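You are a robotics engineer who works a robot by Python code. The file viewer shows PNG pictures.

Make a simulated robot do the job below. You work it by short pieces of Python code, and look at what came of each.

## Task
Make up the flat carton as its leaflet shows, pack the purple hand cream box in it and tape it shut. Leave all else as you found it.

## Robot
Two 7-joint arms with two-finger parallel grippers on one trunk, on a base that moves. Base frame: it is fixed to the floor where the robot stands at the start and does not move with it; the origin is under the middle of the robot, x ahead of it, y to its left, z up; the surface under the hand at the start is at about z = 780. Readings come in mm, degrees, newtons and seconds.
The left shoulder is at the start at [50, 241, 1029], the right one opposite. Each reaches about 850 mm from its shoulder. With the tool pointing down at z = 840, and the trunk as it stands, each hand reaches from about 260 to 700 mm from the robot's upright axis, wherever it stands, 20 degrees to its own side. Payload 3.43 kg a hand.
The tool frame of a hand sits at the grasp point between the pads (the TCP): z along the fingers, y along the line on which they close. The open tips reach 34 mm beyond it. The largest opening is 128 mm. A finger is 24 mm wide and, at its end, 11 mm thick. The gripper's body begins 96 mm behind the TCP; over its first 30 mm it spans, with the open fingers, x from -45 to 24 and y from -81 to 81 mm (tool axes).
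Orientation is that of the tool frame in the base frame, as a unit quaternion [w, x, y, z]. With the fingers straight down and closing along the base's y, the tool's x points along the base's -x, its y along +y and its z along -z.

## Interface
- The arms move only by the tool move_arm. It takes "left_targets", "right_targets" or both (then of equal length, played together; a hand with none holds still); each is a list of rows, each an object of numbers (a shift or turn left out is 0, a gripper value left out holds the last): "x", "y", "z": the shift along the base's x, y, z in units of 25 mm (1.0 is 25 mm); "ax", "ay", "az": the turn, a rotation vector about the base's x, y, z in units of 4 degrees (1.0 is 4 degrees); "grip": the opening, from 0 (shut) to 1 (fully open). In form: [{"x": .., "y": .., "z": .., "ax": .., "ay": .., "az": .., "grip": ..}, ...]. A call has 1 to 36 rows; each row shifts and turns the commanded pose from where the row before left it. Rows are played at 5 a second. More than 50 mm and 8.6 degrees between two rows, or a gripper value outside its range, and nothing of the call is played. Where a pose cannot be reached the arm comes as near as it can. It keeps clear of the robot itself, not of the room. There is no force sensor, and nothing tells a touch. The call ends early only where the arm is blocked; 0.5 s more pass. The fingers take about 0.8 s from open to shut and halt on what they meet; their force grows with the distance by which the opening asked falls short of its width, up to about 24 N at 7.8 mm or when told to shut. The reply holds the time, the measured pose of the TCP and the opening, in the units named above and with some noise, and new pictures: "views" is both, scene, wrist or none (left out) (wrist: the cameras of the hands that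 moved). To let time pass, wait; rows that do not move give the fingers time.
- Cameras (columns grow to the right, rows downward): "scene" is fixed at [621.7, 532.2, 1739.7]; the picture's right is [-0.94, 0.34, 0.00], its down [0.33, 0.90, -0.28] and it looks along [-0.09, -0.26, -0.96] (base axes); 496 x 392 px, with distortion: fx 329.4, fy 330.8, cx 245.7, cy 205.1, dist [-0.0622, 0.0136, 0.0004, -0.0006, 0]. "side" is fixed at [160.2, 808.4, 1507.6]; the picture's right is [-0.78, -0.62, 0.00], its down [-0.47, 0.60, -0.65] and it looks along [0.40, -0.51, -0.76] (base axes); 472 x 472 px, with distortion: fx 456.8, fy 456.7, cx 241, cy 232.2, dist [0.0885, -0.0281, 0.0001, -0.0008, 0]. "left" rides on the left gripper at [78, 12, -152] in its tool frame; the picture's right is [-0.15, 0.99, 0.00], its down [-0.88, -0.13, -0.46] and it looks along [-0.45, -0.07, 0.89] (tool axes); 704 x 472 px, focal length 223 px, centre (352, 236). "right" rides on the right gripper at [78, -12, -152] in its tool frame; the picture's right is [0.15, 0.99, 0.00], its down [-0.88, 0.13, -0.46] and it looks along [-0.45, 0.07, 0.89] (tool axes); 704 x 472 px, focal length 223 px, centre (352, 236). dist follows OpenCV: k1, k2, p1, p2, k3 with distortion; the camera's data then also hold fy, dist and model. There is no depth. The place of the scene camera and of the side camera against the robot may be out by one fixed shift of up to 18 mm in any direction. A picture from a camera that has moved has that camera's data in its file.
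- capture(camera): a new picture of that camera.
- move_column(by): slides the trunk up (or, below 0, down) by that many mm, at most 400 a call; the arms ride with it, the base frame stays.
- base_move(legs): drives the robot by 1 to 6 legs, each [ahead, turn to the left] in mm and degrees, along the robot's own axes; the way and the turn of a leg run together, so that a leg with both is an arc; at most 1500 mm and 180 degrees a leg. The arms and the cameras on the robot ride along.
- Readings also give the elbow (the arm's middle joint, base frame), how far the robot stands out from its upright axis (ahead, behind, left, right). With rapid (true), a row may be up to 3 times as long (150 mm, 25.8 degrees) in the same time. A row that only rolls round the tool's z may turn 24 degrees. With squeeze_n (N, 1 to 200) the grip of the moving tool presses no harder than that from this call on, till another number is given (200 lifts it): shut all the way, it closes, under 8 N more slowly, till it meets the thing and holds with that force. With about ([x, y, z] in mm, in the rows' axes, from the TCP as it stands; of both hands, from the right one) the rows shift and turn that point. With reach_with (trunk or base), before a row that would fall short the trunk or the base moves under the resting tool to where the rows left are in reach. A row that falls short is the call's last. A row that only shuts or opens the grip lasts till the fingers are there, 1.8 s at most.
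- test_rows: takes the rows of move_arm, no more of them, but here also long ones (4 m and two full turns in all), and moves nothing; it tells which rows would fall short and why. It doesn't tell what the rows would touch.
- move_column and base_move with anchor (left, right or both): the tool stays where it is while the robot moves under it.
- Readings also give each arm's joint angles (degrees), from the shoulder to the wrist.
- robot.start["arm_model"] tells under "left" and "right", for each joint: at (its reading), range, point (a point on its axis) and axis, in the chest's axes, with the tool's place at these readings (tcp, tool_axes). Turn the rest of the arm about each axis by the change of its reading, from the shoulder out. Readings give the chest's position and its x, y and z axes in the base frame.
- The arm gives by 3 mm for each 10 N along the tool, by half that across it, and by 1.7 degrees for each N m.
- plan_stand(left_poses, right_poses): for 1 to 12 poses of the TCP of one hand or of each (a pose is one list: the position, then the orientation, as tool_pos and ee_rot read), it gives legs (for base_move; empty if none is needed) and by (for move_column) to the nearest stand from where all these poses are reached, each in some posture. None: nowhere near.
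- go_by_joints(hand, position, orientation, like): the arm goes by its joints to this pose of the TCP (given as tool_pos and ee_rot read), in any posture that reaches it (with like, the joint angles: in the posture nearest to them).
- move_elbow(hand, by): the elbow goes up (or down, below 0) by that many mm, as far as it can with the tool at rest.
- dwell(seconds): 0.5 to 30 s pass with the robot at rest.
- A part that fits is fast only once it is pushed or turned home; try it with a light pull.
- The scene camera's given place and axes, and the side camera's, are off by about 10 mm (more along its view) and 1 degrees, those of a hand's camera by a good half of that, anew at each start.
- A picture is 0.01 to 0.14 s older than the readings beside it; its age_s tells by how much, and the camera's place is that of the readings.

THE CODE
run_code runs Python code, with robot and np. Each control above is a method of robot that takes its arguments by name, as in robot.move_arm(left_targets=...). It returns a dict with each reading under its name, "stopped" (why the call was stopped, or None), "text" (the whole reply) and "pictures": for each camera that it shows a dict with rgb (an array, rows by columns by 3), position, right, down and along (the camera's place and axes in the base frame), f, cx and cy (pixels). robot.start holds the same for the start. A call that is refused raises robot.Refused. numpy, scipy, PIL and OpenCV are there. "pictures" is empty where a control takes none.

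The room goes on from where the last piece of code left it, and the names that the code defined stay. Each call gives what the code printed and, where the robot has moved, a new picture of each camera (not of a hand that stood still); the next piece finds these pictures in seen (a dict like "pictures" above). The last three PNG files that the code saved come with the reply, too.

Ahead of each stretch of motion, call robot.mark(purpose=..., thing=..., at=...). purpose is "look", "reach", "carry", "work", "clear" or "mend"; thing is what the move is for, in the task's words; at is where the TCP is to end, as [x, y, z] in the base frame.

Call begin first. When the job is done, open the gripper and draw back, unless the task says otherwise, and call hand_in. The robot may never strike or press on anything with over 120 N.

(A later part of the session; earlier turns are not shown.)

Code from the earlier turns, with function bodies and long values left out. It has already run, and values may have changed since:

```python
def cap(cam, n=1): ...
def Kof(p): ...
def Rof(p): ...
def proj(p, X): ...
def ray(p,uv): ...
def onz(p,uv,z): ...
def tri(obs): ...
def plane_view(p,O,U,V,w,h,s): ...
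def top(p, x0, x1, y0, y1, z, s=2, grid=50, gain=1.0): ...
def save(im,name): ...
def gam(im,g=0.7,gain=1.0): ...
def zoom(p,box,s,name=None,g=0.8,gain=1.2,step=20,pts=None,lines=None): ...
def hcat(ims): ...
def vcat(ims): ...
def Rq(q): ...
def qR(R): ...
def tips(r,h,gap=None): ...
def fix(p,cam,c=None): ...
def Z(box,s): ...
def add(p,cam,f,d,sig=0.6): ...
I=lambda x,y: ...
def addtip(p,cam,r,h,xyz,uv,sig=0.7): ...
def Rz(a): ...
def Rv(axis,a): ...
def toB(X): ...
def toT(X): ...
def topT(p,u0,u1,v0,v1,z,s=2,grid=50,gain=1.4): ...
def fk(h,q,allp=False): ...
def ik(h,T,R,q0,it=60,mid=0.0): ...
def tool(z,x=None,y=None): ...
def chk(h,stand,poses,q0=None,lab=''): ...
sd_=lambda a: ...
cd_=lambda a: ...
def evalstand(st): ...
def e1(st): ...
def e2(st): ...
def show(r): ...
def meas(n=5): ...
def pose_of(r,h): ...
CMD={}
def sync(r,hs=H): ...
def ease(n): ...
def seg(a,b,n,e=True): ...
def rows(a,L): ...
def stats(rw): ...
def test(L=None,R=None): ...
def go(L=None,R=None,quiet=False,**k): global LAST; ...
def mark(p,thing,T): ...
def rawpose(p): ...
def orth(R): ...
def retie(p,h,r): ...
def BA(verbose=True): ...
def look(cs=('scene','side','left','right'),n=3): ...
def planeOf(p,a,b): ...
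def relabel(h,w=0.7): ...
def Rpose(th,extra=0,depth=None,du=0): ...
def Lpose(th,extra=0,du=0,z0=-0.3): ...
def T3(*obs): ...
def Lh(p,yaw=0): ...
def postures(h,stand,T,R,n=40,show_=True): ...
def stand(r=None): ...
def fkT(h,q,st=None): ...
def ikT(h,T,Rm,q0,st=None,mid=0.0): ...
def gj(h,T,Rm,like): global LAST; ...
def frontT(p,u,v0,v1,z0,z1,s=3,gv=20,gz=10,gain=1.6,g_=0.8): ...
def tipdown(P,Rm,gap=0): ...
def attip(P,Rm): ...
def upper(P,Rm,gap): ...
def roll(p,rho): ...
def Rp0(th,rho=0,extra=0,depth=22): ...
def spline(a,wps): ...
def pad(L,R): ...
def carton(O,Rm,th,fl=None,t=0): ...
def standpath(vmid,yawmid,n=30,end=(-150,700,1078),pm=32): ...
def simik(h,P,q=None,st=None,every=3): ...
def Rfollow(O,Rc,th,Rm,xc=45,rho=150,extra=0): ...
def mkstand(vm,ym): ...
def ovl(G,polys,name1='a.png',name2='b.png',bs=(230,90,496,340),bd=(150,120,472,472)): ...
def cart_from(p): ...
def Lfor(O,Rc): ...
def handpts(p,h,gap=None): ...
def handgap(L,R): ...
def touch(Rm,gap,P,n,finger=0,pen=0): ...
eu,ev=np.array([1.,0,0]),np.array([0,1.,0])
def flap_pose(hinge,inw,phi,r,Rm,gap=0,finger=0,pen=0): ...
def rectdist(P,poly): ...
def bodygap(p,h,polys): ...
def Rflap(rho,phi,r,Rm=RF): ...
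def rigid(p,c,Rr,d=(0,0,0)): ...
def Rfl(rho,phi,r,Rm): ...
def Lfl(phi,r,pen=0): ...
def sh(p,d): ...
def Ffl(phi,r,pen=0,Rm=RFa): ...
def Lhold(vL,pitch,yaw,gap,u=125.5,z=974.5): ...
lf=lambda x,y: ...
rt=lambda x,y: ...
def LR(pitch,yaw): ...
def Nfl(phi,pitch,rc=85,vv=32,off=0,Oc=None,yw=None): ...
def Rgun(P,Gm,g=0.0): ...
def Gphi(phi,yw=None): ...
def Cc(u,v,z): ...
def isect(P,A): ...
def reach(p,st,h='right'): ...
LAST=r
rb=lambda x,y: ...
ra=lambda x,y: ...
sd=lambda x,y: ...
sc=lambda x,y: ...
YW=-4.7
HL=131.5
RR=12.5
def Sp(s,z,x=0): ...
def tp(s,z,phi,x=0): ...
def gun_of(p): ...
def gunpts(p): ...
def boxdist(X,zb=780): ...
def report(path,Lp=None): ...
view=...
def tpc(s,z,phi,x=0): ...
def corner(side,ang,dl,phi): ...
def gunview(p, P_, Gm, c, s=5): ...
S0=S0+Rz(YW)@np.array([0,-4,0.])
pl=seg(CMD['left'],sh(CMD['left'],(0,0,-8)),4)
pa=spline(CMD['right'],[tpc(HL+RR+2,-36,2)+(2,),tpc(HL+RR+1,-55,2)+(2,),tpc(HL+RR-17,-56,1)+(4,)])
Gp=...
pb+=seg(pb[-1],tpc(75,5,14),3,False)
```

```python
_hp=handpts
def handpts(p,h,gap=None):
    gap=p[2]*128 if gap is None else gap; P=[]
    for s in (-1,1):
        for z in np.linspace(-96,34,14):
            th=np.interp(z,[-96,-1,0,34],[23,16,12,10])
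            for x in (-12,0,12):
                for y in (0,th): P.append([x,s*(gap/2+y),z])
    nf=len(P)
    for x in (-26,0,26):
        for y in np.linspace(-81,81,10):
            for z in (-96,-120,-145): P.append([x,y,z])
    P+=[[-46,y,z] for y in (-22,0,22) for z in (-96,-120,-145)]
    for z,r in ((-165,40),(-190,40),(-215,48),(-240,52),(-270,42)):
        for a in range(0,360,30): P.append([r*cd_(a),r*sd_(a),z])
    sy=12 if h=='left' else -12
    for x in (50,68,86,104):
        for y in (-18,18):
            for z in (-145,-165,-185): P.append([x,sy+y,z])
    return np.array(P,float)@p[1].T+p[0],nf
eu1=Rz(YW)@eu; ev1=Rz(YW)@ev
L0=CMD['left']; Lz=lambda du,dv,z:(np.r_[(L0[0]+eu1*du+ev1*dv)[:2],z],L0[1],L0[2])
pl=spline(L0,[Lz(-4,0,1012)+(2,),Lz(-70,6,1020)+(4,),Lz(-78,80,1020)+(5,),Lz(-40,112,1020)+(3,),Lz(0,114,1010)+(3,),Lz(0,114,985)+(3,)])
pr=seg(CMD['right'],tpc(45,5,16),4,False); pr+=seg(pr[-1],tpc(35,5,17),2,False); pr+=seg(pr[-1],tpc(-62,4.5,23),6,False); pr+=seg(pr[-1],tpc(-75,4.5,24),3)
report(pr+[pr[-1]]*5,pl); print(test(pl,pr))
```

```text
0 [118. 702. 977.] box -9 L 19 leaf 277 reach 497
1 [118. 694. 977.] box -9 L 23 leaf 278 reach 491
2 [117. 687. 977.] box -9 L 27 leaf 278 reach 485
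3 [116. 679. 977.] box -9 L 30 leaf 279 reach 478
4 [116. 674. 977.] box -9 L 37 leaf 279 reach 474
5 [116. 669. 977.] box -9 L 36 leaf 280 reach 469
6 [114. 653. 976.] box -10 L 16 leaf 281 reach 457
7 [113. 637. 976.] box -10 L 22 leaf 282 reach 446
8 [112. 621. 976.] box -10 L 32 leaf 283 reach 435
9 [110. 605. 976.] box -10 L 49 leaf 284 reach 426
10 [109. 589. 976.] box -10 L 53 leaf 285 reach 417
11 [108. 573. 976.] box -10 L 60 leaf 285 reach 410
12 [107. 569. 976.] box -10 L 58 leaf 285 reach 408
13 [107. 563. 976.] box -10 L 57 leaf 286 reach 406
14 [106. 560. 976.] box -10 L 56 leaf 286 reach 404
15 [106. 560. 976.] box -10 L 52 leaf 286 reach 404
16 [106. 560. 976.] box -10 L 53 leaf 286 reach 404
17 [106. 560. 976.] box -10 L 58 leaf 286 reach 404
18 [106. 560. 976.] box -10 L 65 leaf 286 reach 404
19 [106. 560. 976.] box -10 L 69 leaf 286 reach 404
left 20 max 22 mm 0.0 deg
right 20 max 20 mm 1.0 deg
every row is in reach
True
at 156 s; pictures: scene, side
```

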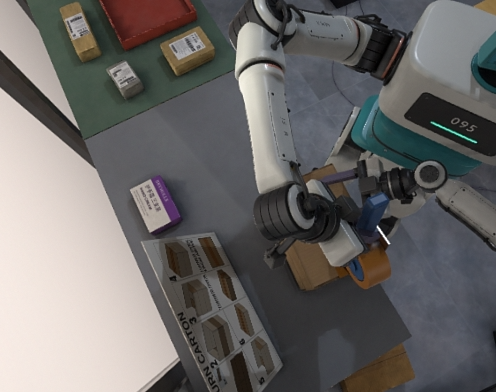

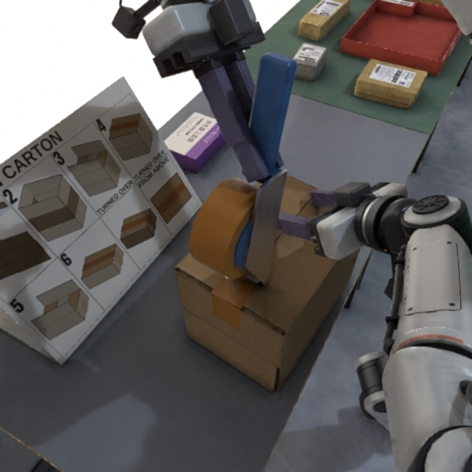

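```python
pr=seg(CMD['right'],tpc(36,3.5,16),3)
mark('work','tape along the seam',tpc(-75,4,24)[0])
r=go(None,pr,quiet=True)
pl=spline(L0,[Lz(-4,0,1012)+(2,),Lz(-76,6,1020)+(4,),Lz(-80,40,1020)+(3,)])
pr=[pr[-1]]*5+seg(pr[-1],tpc(8,3.5,18),4)
report(pr,pl)
r=go(pl,pr)
G=look(('scene','side','left','right'),4); view(G)
print((gun_of(pose_of(LAST,'right'))[0]-S0)@Rz(YW))
```

```text
left meas-cmd [-1.4 -3.8 16.2] [-1.1 -2.7 -0.5] gap 73.0
right meas-cmd [-2.9  2.2 10. ] [ 1.9 -0.3  0.2] gap 22.0
0 [116. 670. 975.] box -11 L 8 leaf 279 reach 473
1 [116. 670. 975.] box -11 L 6 leaf 279 reach 473
2 [116. 670. 975.] box -11 L 13 leaf 279 reach 473
3 [116. 670. 975.] box -11 L 24 leaf 279 reach 473
4 [116. 670. 975.] box -11 L 38 leaf 279 reach 473
5 [115. 665. 975.] box -11 L 35 leaf 279 reach 468
6 [114. 656. 975.] box -11 L 22 leaf 280 reach 462
7 [114. 648. 975.] box -11 L 23 leaf 280 reach 456
8 [113. 642. 975.] box -11 L 29 leaf 281 reach 451
t 159.1 stopped None
left T [  13.8  632.3 1023.4] z [0.72, -0.34, -0.6] x [-0.54, 0.26, -0.8] gap 73.1 q [ 105   21 -105  142 -145   55  -95] el [-206.8  998.1 1252.2]
right T [ 117.7  613.3 1183.5] z [-0.61, 0.31, -0.73] x [0.79, 0.16, -0.6] gap 22.0 q [ 137   50 -124   93  -18   87   67] el [ 145.6  266.3 1328. ]
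base [-288.4  529.4 1179.9] hd 35.0
left meas-cmd [-1.4 -3.4  3.4] [-0.2 -0.9 -0.3] gap 73.1
right meas-cmd [-1.4  3.1 10. ] [ 1.9 -0.3  0. ] gap 22.0
[-0.9 17.2 12.4]
at 159 s; pictures: scene, right, left, side, a.png, b.png
```

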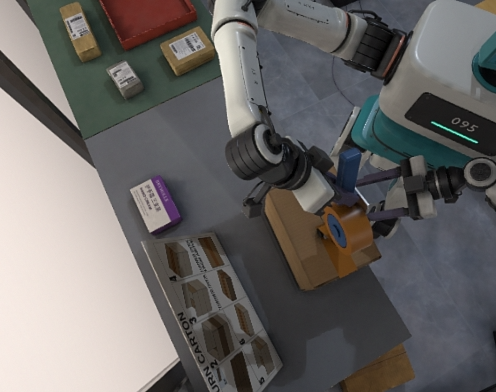

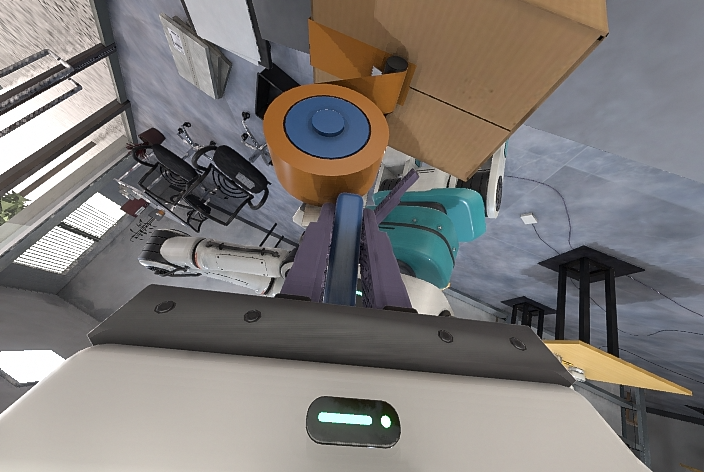

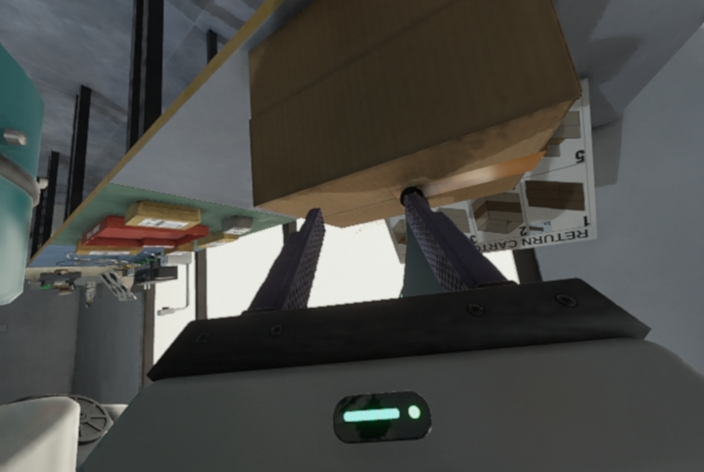

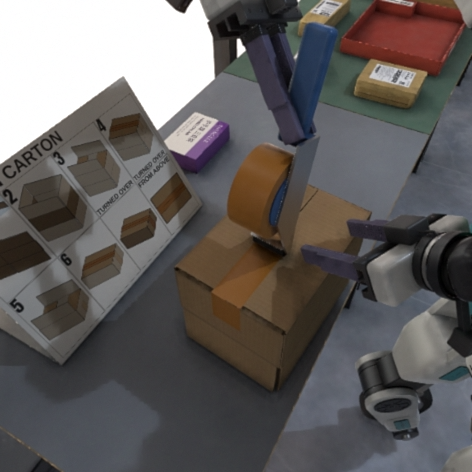

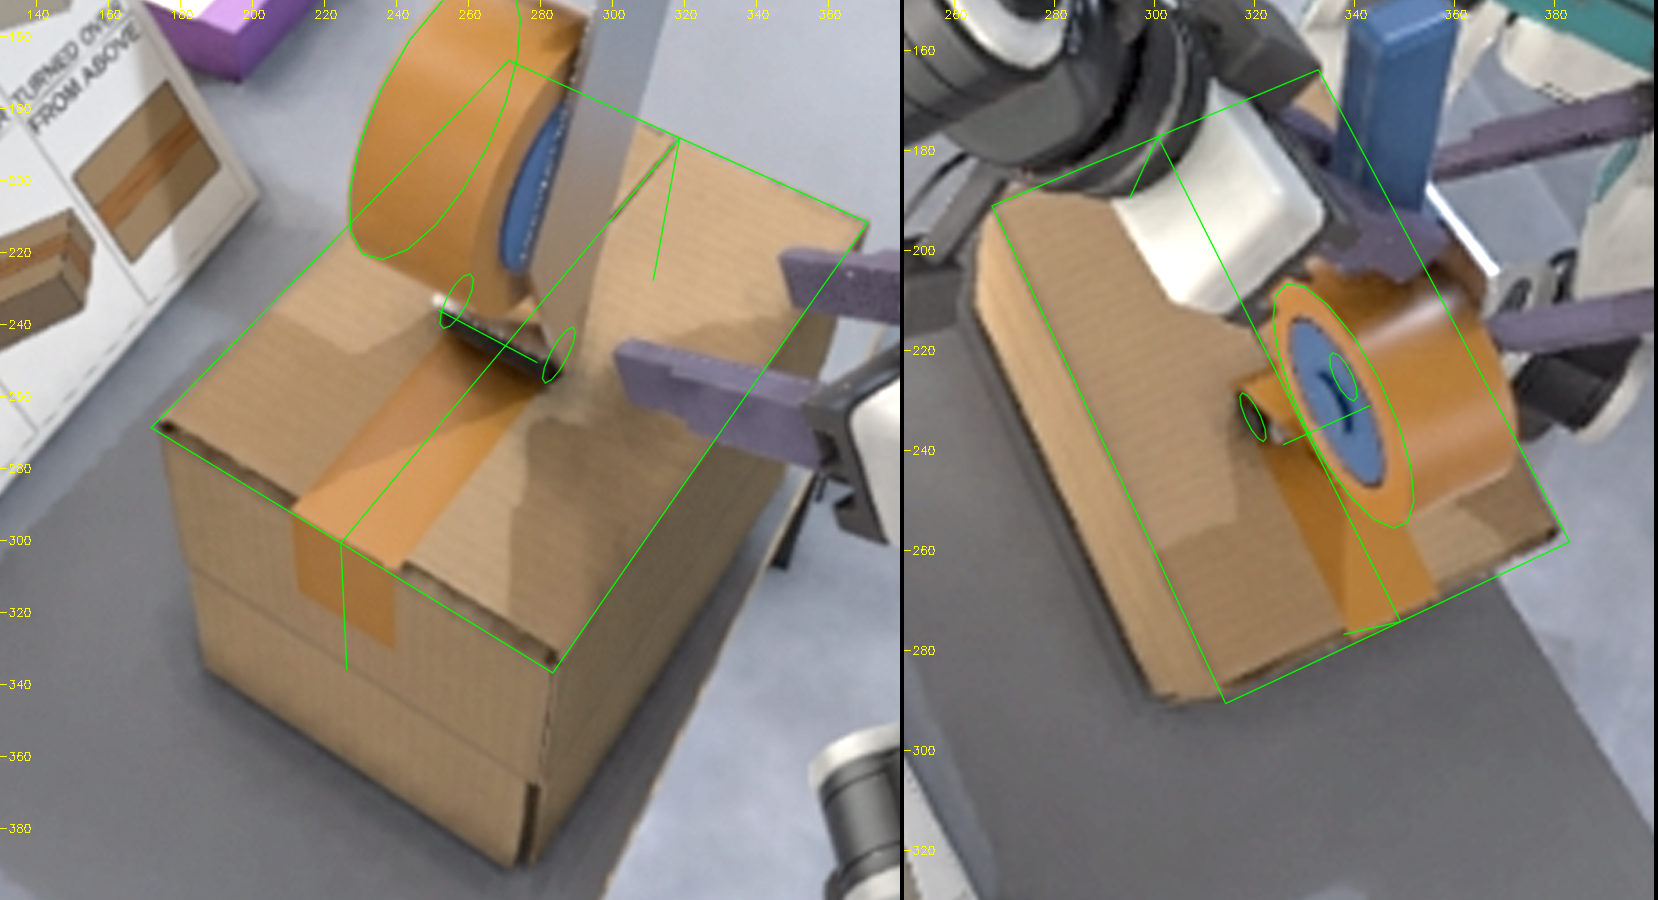

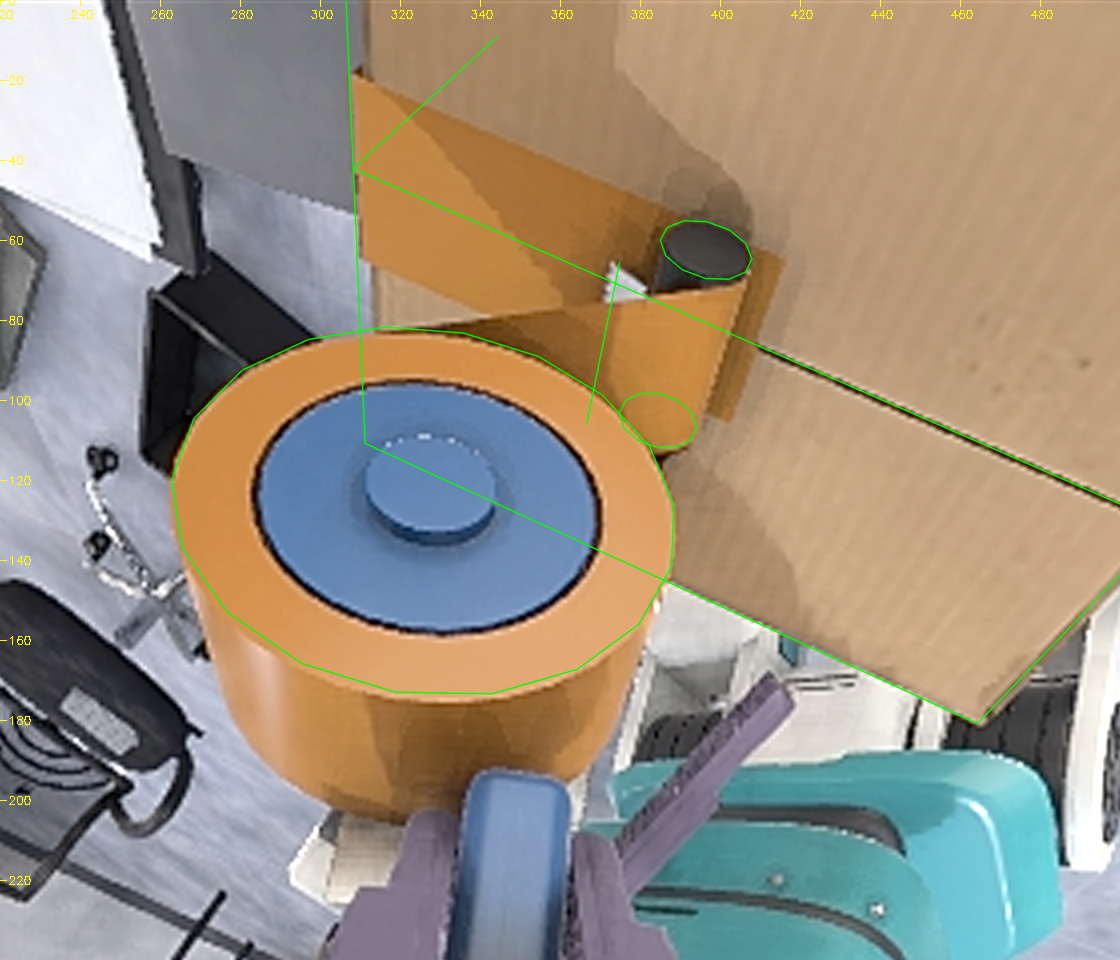

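```python
pl=spline(CMD['left'],[Lz(-76,92,1020)+(3,),Lz(-36,112,1019)+(3,),Lz(0,114,1008)+(3,),Lz(0,114,985)+(3,)])
pr=seg(CMD['right'],tpc(-62,3.5,22),7); pr=pr+[pr[-1]]*4+[tpc(-68,3.5,22.5)]
pr2=seg(pr[-1],tpc(-122,3.5,27),4,False)
report(pr+pr2,pl)
if test(pl,pr+pr2):
    mark('work','tape along the seam',pr2[-1][0])
    r=go(pl,pr+pr2)
    G=look(('scene','side','left','right'),4); view(G,bs=(210,110,400,310),bd=(150,110,400,400))
    print((gun_of(pose_of(LAST,'right'))[0]-S0)@Rz(YW))
```

```text
0 [113. 635. 975.] box -11 L 33 leaf 281 reach 444
1 [112. 625. 975.] box -11 L 45 leaf 282 reach 438
2 [111. 614. 975.] box -11 L 50 leaf 283 reach 431
3 [110. 601. 975.] box -11 L 46 leaf 284 reach 424
4 [109. 589. 975.] box -11 L 45 leaf 284 reach 418
5 [108. 579. 975.] box -11 L 44 leaf 285 reach 413
6 [108. 573. 975.] box -11 L 44 leaf 285 reach 410
7 [108. 573. 975.] box -11 L 41 leaf 285 reach 410
8 [108. 573. 975.] box -11 L 42 leaf 285 reach 410
9 [108. 573. 975.] box -11 L 47 leaf 285 reach 410
10 [108. 573. 975.] box -11 L 53 leaf 285 reach 410
11 [107. 567. 975.] box -11 L 61 leaf 285 reach 407
12 [106. 553. 975.] box -11 L 72 leaf 287 reach 401
13 [105. 540. 975.] box -11 L 84 leaf 288 reach 396
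14 [104. 526. 975.] box -11 L 96 leaf 289 reach 392
15 [103. 513. 975.] box -10 L 107 leaf 290 reach 389
left 16 max 21 mm 0.0 deg
right 16 max 17 mm 1.1 deg
every row is in reach
t 162.8 stopped None
left T [ 100.6  699.1 1002.4] z [0.74, -0.35, -0.57] x [-0.52, 0.25, -0.82] gap 73.1 q [ 103   28 -111  125 -144   34 -109] el [-230.4 1019.  1235.8]
right T [ 103.4  451.3 1173.6] z [-0.6, 0.43, -0.67] x [0.8, 0.25, -0.55] gap 22.2 q [ 145   86 -118  108  -28  102   69] el [  91.2  126.3 1207.1]
base [-288.4  529.4 1177.7] hd 35.0
left meas-cmd [-0.4 -3.8 17.4] [-1.1 -2.8 -0.5] gap 73.1
right meas-cmd [-2.5  1.1  7.5] [ 2.6 -0.6  0. ] gap 22.2
[  -1.2 -112.7   11.7]
at 163 s; pictures: scene, right, left, side, a.png, b.png
```

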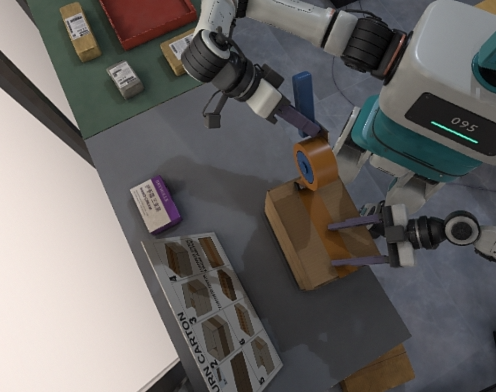

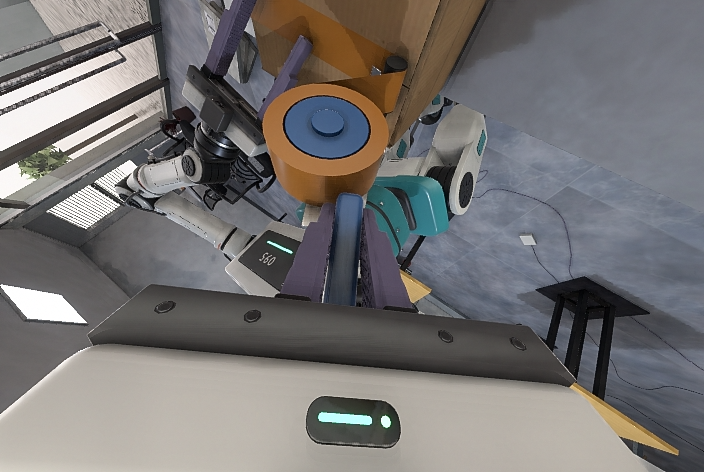

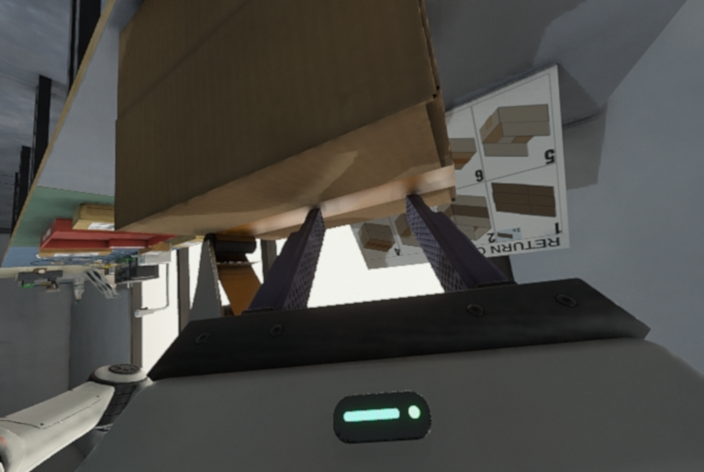

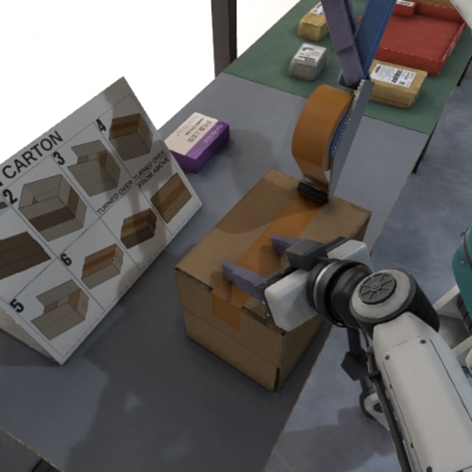

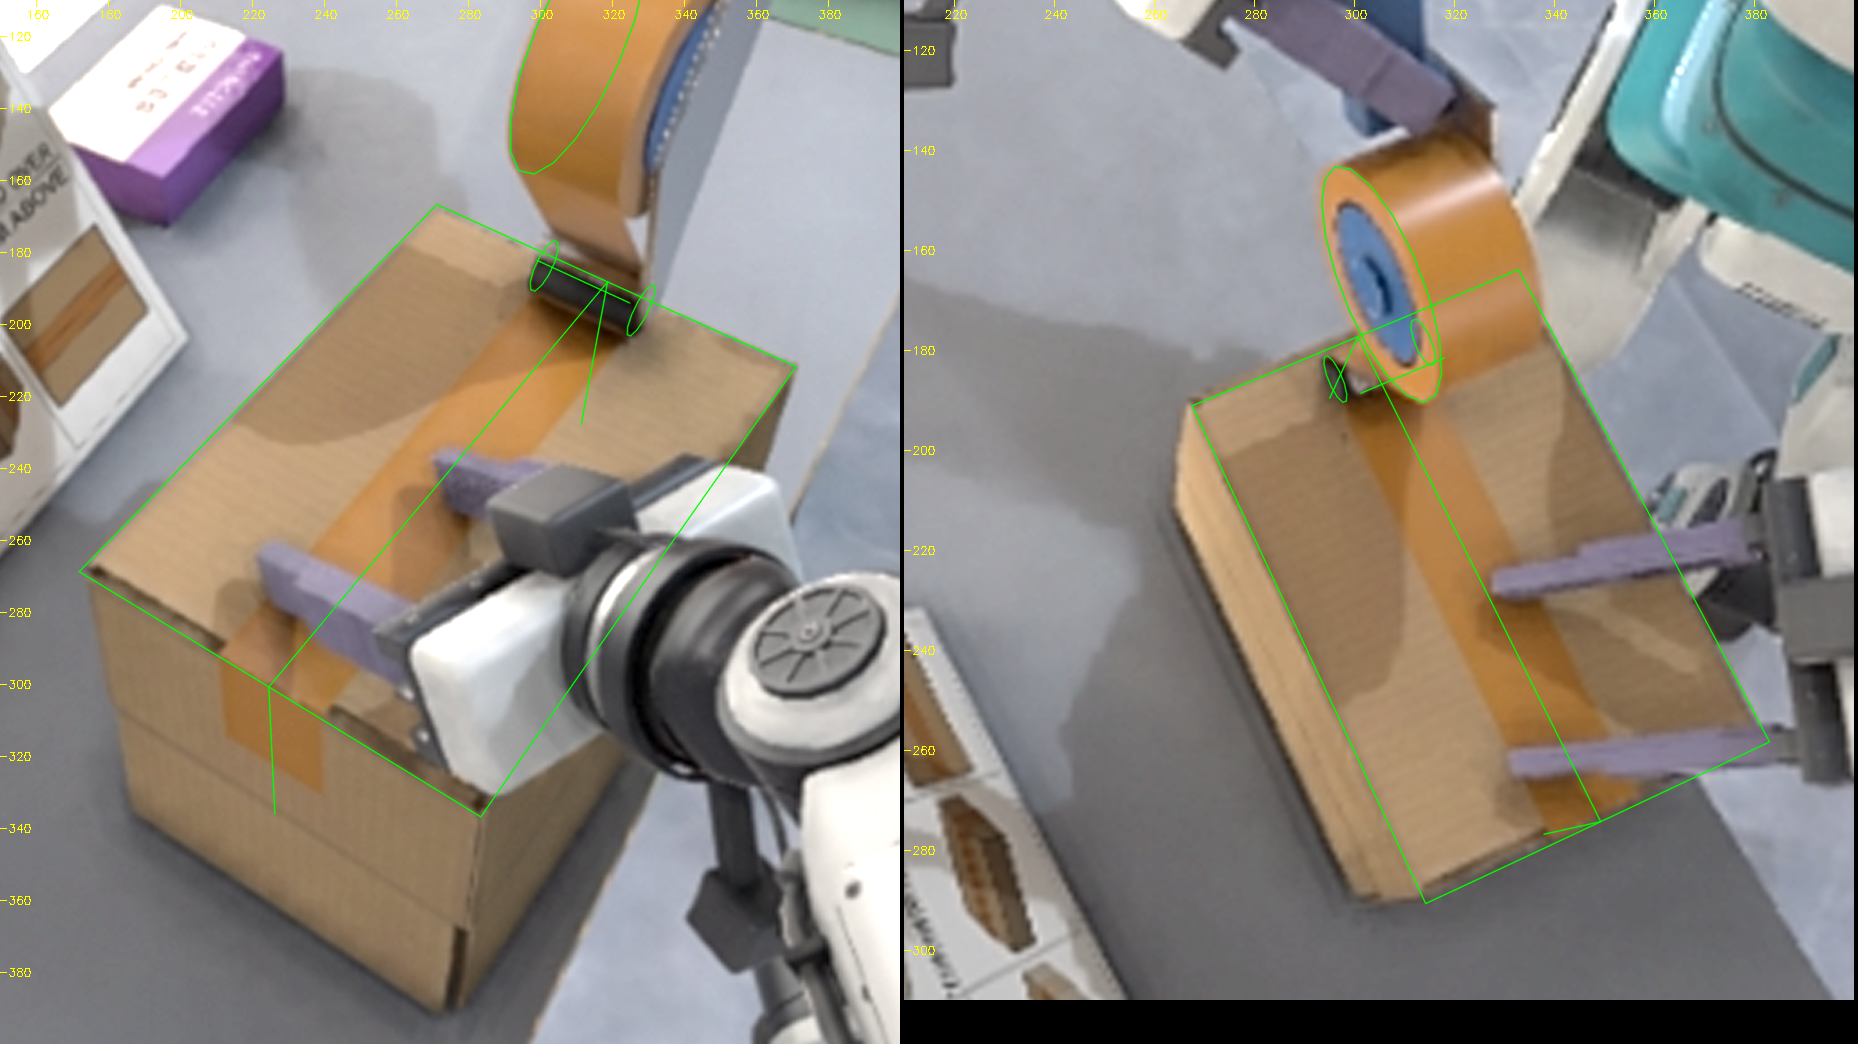

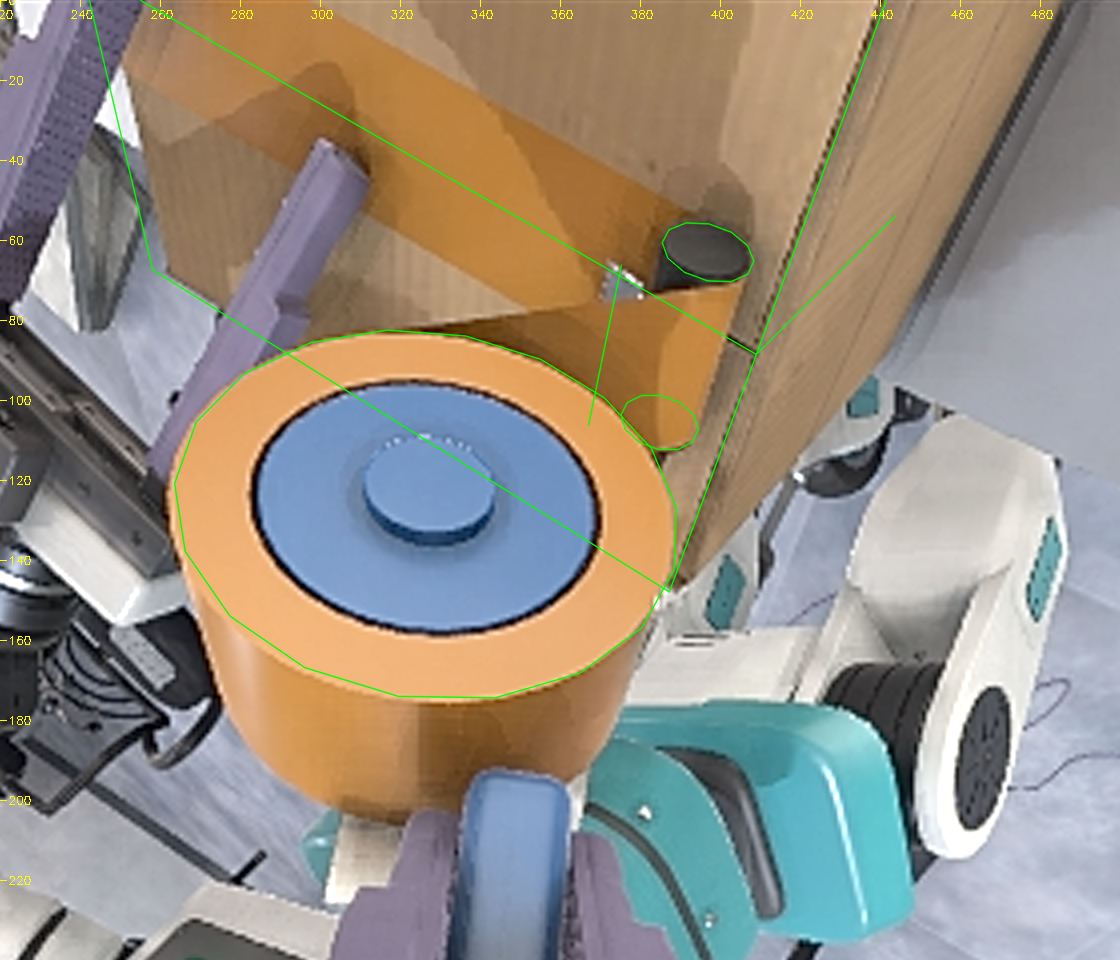

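```python
def tpf(s,z,phi,F,x=0):
    """command so that the roller is at (s,z) with handle angle phi under force F=(Fs,Fz) on the roller"""
    a=np.array([-sd_(phi),cd_(phi)]); b=np.array([-cd_(phi),-sd_(phi)]); l=-(240*a-31*b)   # centre of give -> roller
    F=np.array(F,float); M=(l[0]*F[1]-l[1]*F[0])/1000; w=1.55*M
    d=0.3*F+np.radians(w)*np.array([-l[1],l[0]])
    return tpc(s-d[0],z-d[1],phi-w,x)
print((gun_of(tpf(-112,12,29.6,(3,15)))[0]-S0)@Rz(YW))
HR=133
def cornR(ang,phi,N,D=3):
    n=np.array([-cd_(ang),sd_(ang)]); t=np.array([sd_(ang),cd_(ang)])
    c=np.array([-(HR-5),-5])+n*(5+RR); return tpf(c[0],c[1],phi,n*N+t*D,1)
def wallR(z,phi,N=9,D=3): return tpf(-HR-RR,z,phi,(-N,D),1)
pc=[tpf(-120,12.3,32,(3,14),1),tpf(-127,12.3,35,(3,13),1)]+[cornR(90-k*10,35+k*4.4,13-k*0.44) for k in range(1,10)]+[wallR(-12,77),wallR(-22,78)]
pw=[wallR(z,78) for z in (-33,-44,-55,-66,-74,-78)]
for p in pc+pw: print(np.round((gun_of(p)[0]-S0)@Rz(YW),1),np.round(p[0]))
print(test(None,pc+pw))
cut=seg(pw[-1],wallR(-78,25,6,3),9); print(test(None,pc+pw+cut))
```

```text
[   0.3 -125.7    0.1]
[   1.3 -133.6    0.1] [ 106.  433. 1163.]
[   1.3 -140.5   -0.3] [ 104.  417. 1159.]
[   1.3 -141.7   -0.2] [ 103.  400. 1152.]
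[   1.3 -142.    -0.5] [ 102.  385. 1143.]
[   1.3 -142.3   -1. ] [ 100.  371. 1133.]
[   1.3 -142.6   -1.6] [  99.  358. 1121.]
[   1.3 -142.9   -2.4] [  98.  345. 1109.]
[   1.3 -143.1   -3.3] [  97.  334. 1095.]
[   1.3 -143.1   -4.5] [  97.  325. 1080.]
[   1.3 -143.    -5.7] [  96.  316. 1065.]
[   1.3 -142.7   -7.1] [  95.  309. 1049.]
[   1.3 -143.   -14.7] [  95.  306. 1034.]
[   1.3 -143.1  -25. ] [  95.  304. 1021.]
[   1.3 -143.1  -36. ] [  95.  304. 1010.]
[   1.3 -143.1  -47. ] [ 95. 304. 999.]
[   1.3 -143.1  -58. ] [ 95. 304. 988.]
[   1.3 -143.1  -69. ] [ 95. 304. 977.]
[   1.3 -143.1  -77. ] [ 95. 304. 969.]
[   1.3 -143.1  -81. ] [ 95. 304. 965.]
right 19 max 18 mm 4.8 deg
every row is in reach
True
right 28 max 25 mm 7.1 deg
every row is in reach
True
at 163 s; pictures: scene, side
```

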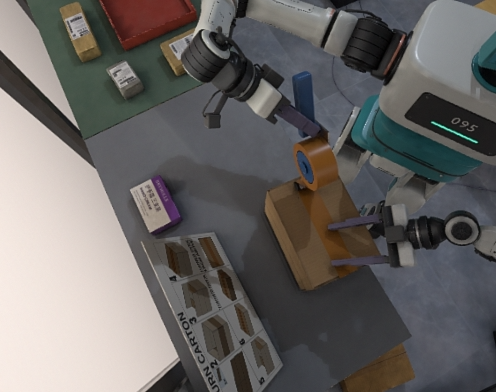

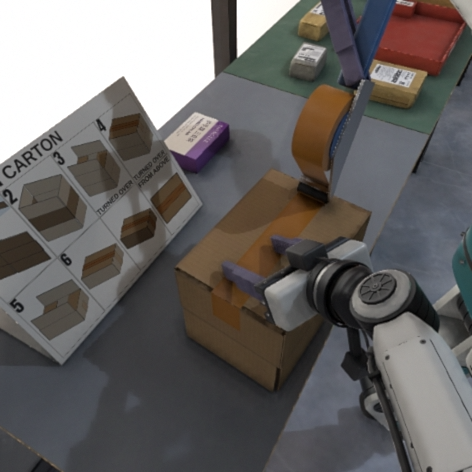

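```python
pc=[tpf(-120,12.3,32,(3,13),1),tpf(-127,12.3,35,(3,12),1)]+[cornR(90-k*10,35+k*4.4,12+k*0.5) for k in range(1,10)]+[wallR(-13,77,17),wallR(-24,78,17),wallR(-34,78,17)]
mark('work','tape on the right end wall',pc[-1][0])
r=go(None,pc)
G=look(('scene','side','left','right'),4); view(G,bs=(190,70,400,310),bd=(150,80,420,400),br=(220,0,560,240))
print((gun_of(pose_of(LAST,'right'))[0]-S0)@Rz(YW))
```

```text
t 166.1 stopped None
left T [ 100.7  698.6 1002.5] z [0.74, -0.35, -0.58] x [-0.52, 0.25, -0.82] gap 73.0 q [ 103   28 -111  125 -144   34 -109] el [-230.4 1019.  1235.8]
right T [  91.2  301.5 1018.5] z [-0.59, 0.8, -0.1] x [0.81, 0.59, -0.07] gap 26.3 q [ 114  120 -125   95  -24  110  -11] el [ -55.4   59.1 1107. ]
base [-288.4  529.3 1179. ] hd 35.0
left meas-cmd [-0.3 -4.3 17.5] [-1.1 -2.6 -0.6] gap 73.0
right meas-cmd [-4.  -5.5  9.1] [ 3.9 -0.4  1.2] gap 26.3
[  -6.  -141.1  -10.9]
at 166 s; pictures: scene, right, side, b.png
```

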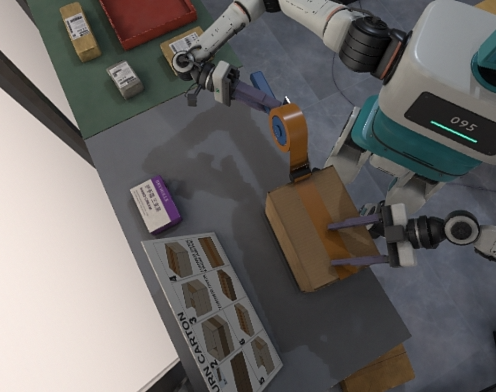

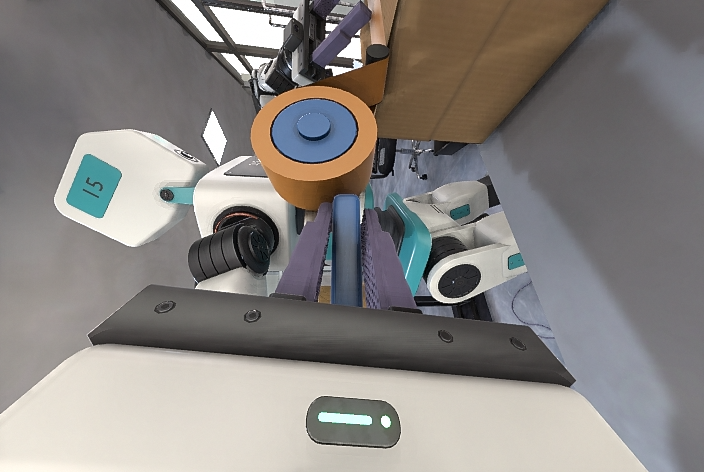

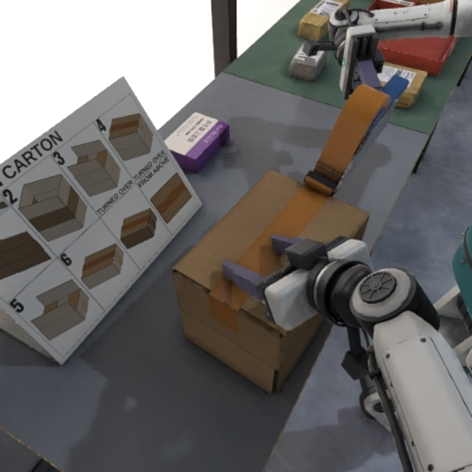

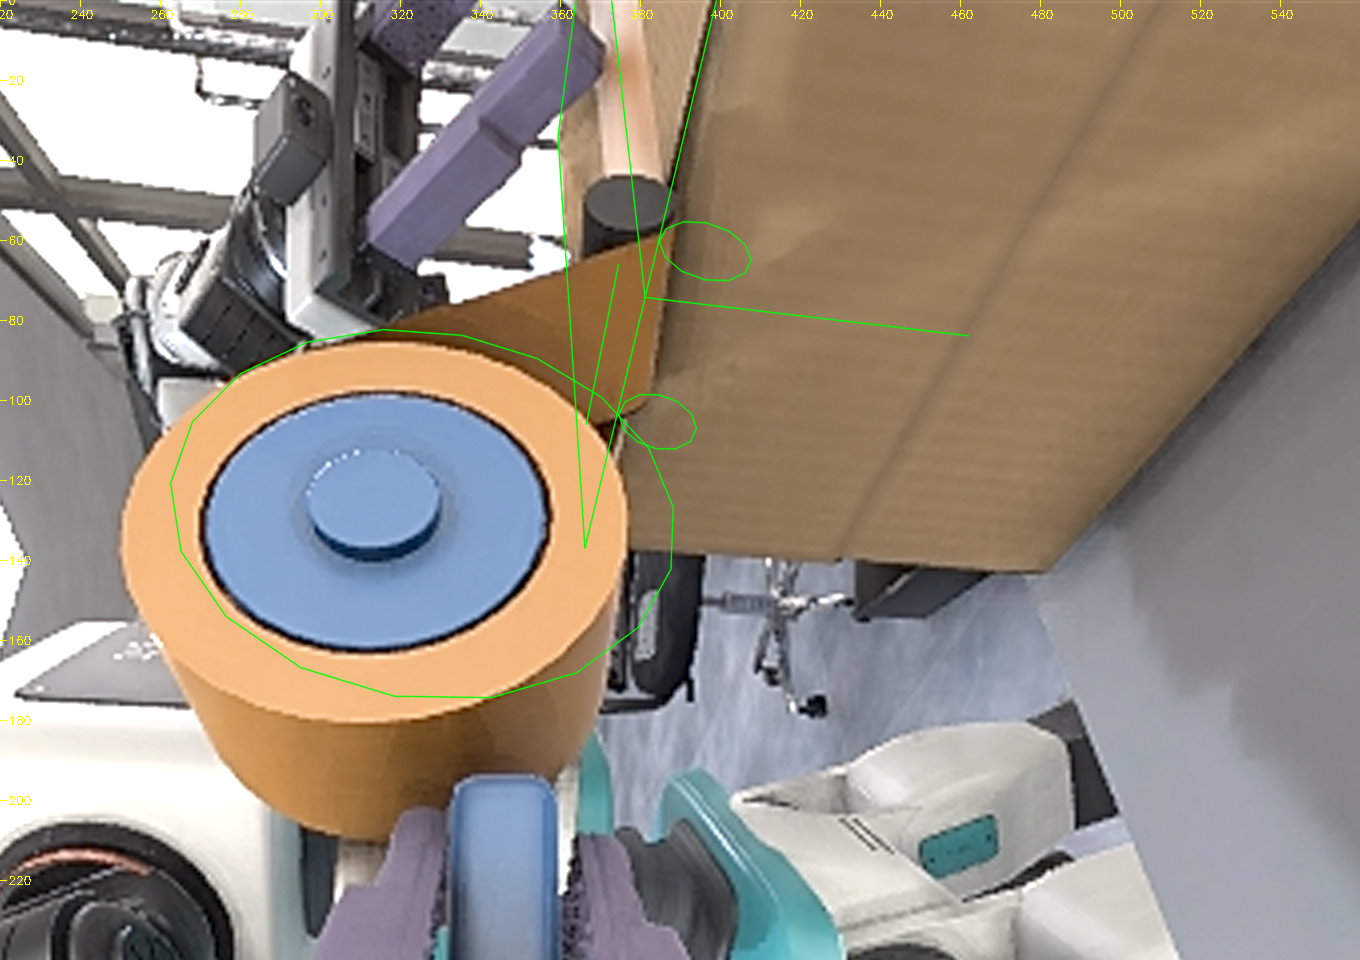

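```python
G=look(('scene','side','left','right'),8)
save(hcat([zoom(G['side'],(255,130,385,240),7,gain=1.8,step=10),zoom(G['scene'],(255,130,345,215),9,gain=1.8,step=10)]),'a.png')
save(hcat([zoom(G['right'],(330,0,450,150),6,gain=1.4,step=10),zoom(G['left'],(170,190,300,330),6.4,gain=2.2,step=10)]),'b.png')
```

```text
at 166 s; pictures: a.png, b.png
```

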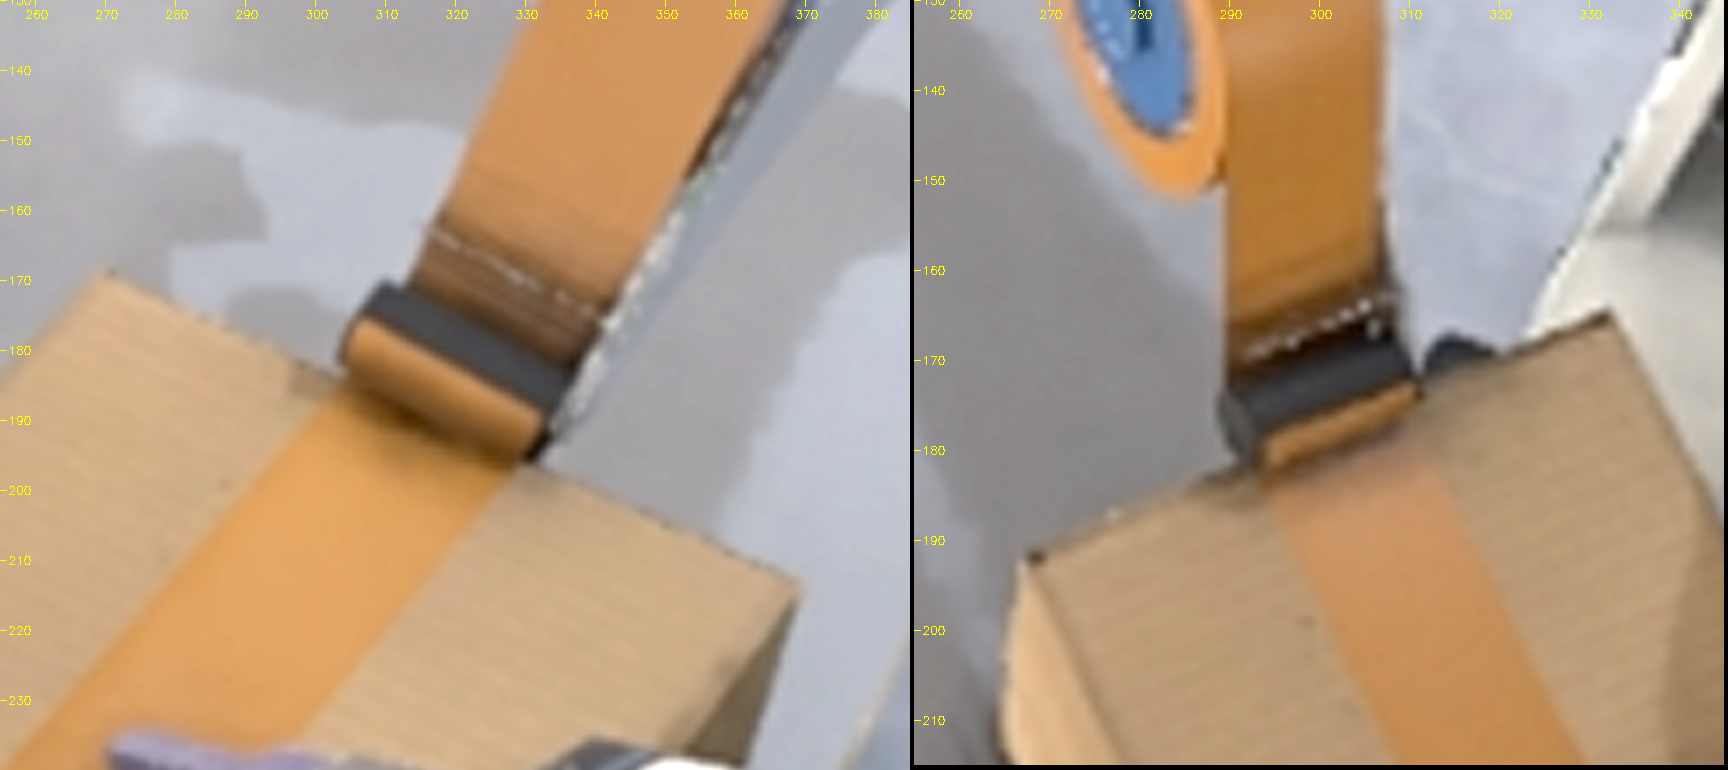

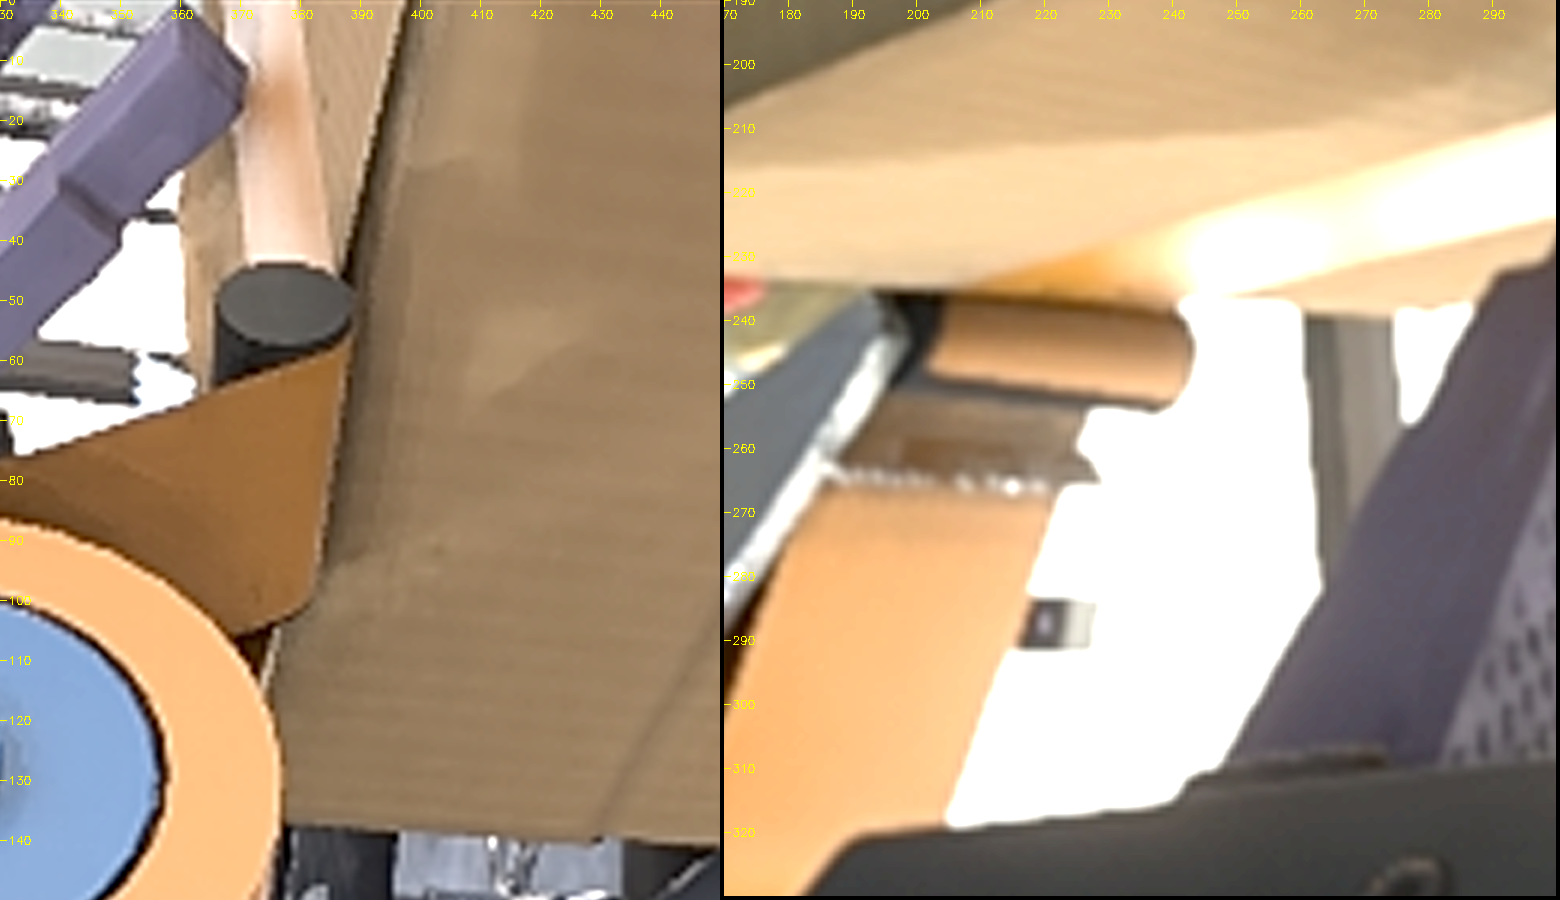

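```python
cs=lambda X:np.round((np.array(X)-S0)@Rz(YW),1)
P={}
P['roller far']=T3((G['right'],(377.3,50.5)),(G['scene'],(290.8,177.8)),(G['side'],(307,176.5)))
P['blade far']=T3((G['right'],(352,57)),(G['scene'],(292.2,169.7)),(G['side'],(316,162.7)),(G['left'],(234.5,265.5)))
P['blade near']=T3((G['scene'],(308.7,162.5)),(G['side'],(341,175.5)),(G['left'],(186,263)))
P['far right']=T3((G['scene'],(267.8,191.8)),(G['side'],(270,168.5)))
P['near right']=T3((G['scene'],(332.3,165)),(G['side'],(369.8,213)))
P['knob']=T3((G['right'],(313,124.5)),(G['scene'],(279.5,129)))
for k,v in P.items(): print(k,cs(v[0]),np.abs(v[1]).max().round(1))
# wall plane from the R camera: top edge of the short flap at z=-4
for uv in ((399.5,0),(388,50),(376,104)): print(cs(toT(onz(G['right'],uv,970))))
for uv in ((483,143),(560,75)): print(cs(toT(onz(G['right'],uv,783))))
print(cs(pose_of(LAST,'right')[0]))
```

```text
roller far [  25.8 -136.6   10.1] 0.9
blade far [  21.6 -145.8   35.2] 3.3
blade near [ -27.  -151.4   26.9] 1.5
far right [  92.7 -129.6   -2.5] 0.4
near right [ -91.4 -130.3   -2.8] 0.2
knob [  17.6 -240.    73.8] 3.0
[  57.8 -116.5   -4. ]
[  18.1 -119.2   -4. ]
[ -41.5 -125.7   -4. ]
[ -86.5 -130.8 -191. ]
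[  32.2 -149.8 -191. ]
[   6.2 -333.8   44.5]
at 166 s; pictures: none, as the robot has not moved
```

```python
print(cs(gun_of(CMD['right'])[0]))
pr=seg(CMD['right'],tpc(-141.5,-4,76,1),5)
mark('mend','tape on the right end wall',pr[-1][0])
r=go(None,pr)
G=look(('scene','side','left','right'),4); view(G,bs=(230,100,370,280),bd=(200,100,420,350),br=(220,0,560,240))
print(cs(gun_of(pose_of(LAST,'right'))[0]))
```

```text
[   1.3 -139.3  -33. ]
t 167.6 stopped None
left T [ 100.8  699.1 1002.4] z [0.74, -0.35, -0.58] x [-0.52, 0.25, -0.82] gap 73.1 q [ 103   28 -111  125 -143   34 -110] el [-235.4 1018.2 1235.2]
right T [  94.5  308.1 1049.2] z [-0.57, 0.8, -0.2] x [0.82, 0.55, -0.15] gap 21.8 q [ 106  120 -112  100  -23  108   -2] el [ -59.    58.1 1131.2]
base [-288.4  529.4 1176.5] hd 35.0
left meas-cmd [-0.2 -3.8 17.4] [-1.1 -2.7 -0.5] gap 73.1
right meas-cmd [-0.7 -0.3  3.1] [-0.2 -0.5 -0.2] gap 21.8
[   2.  -142.4   -3.9]
at 168 s; pictures: scene, right, side, a.png, b.png
```

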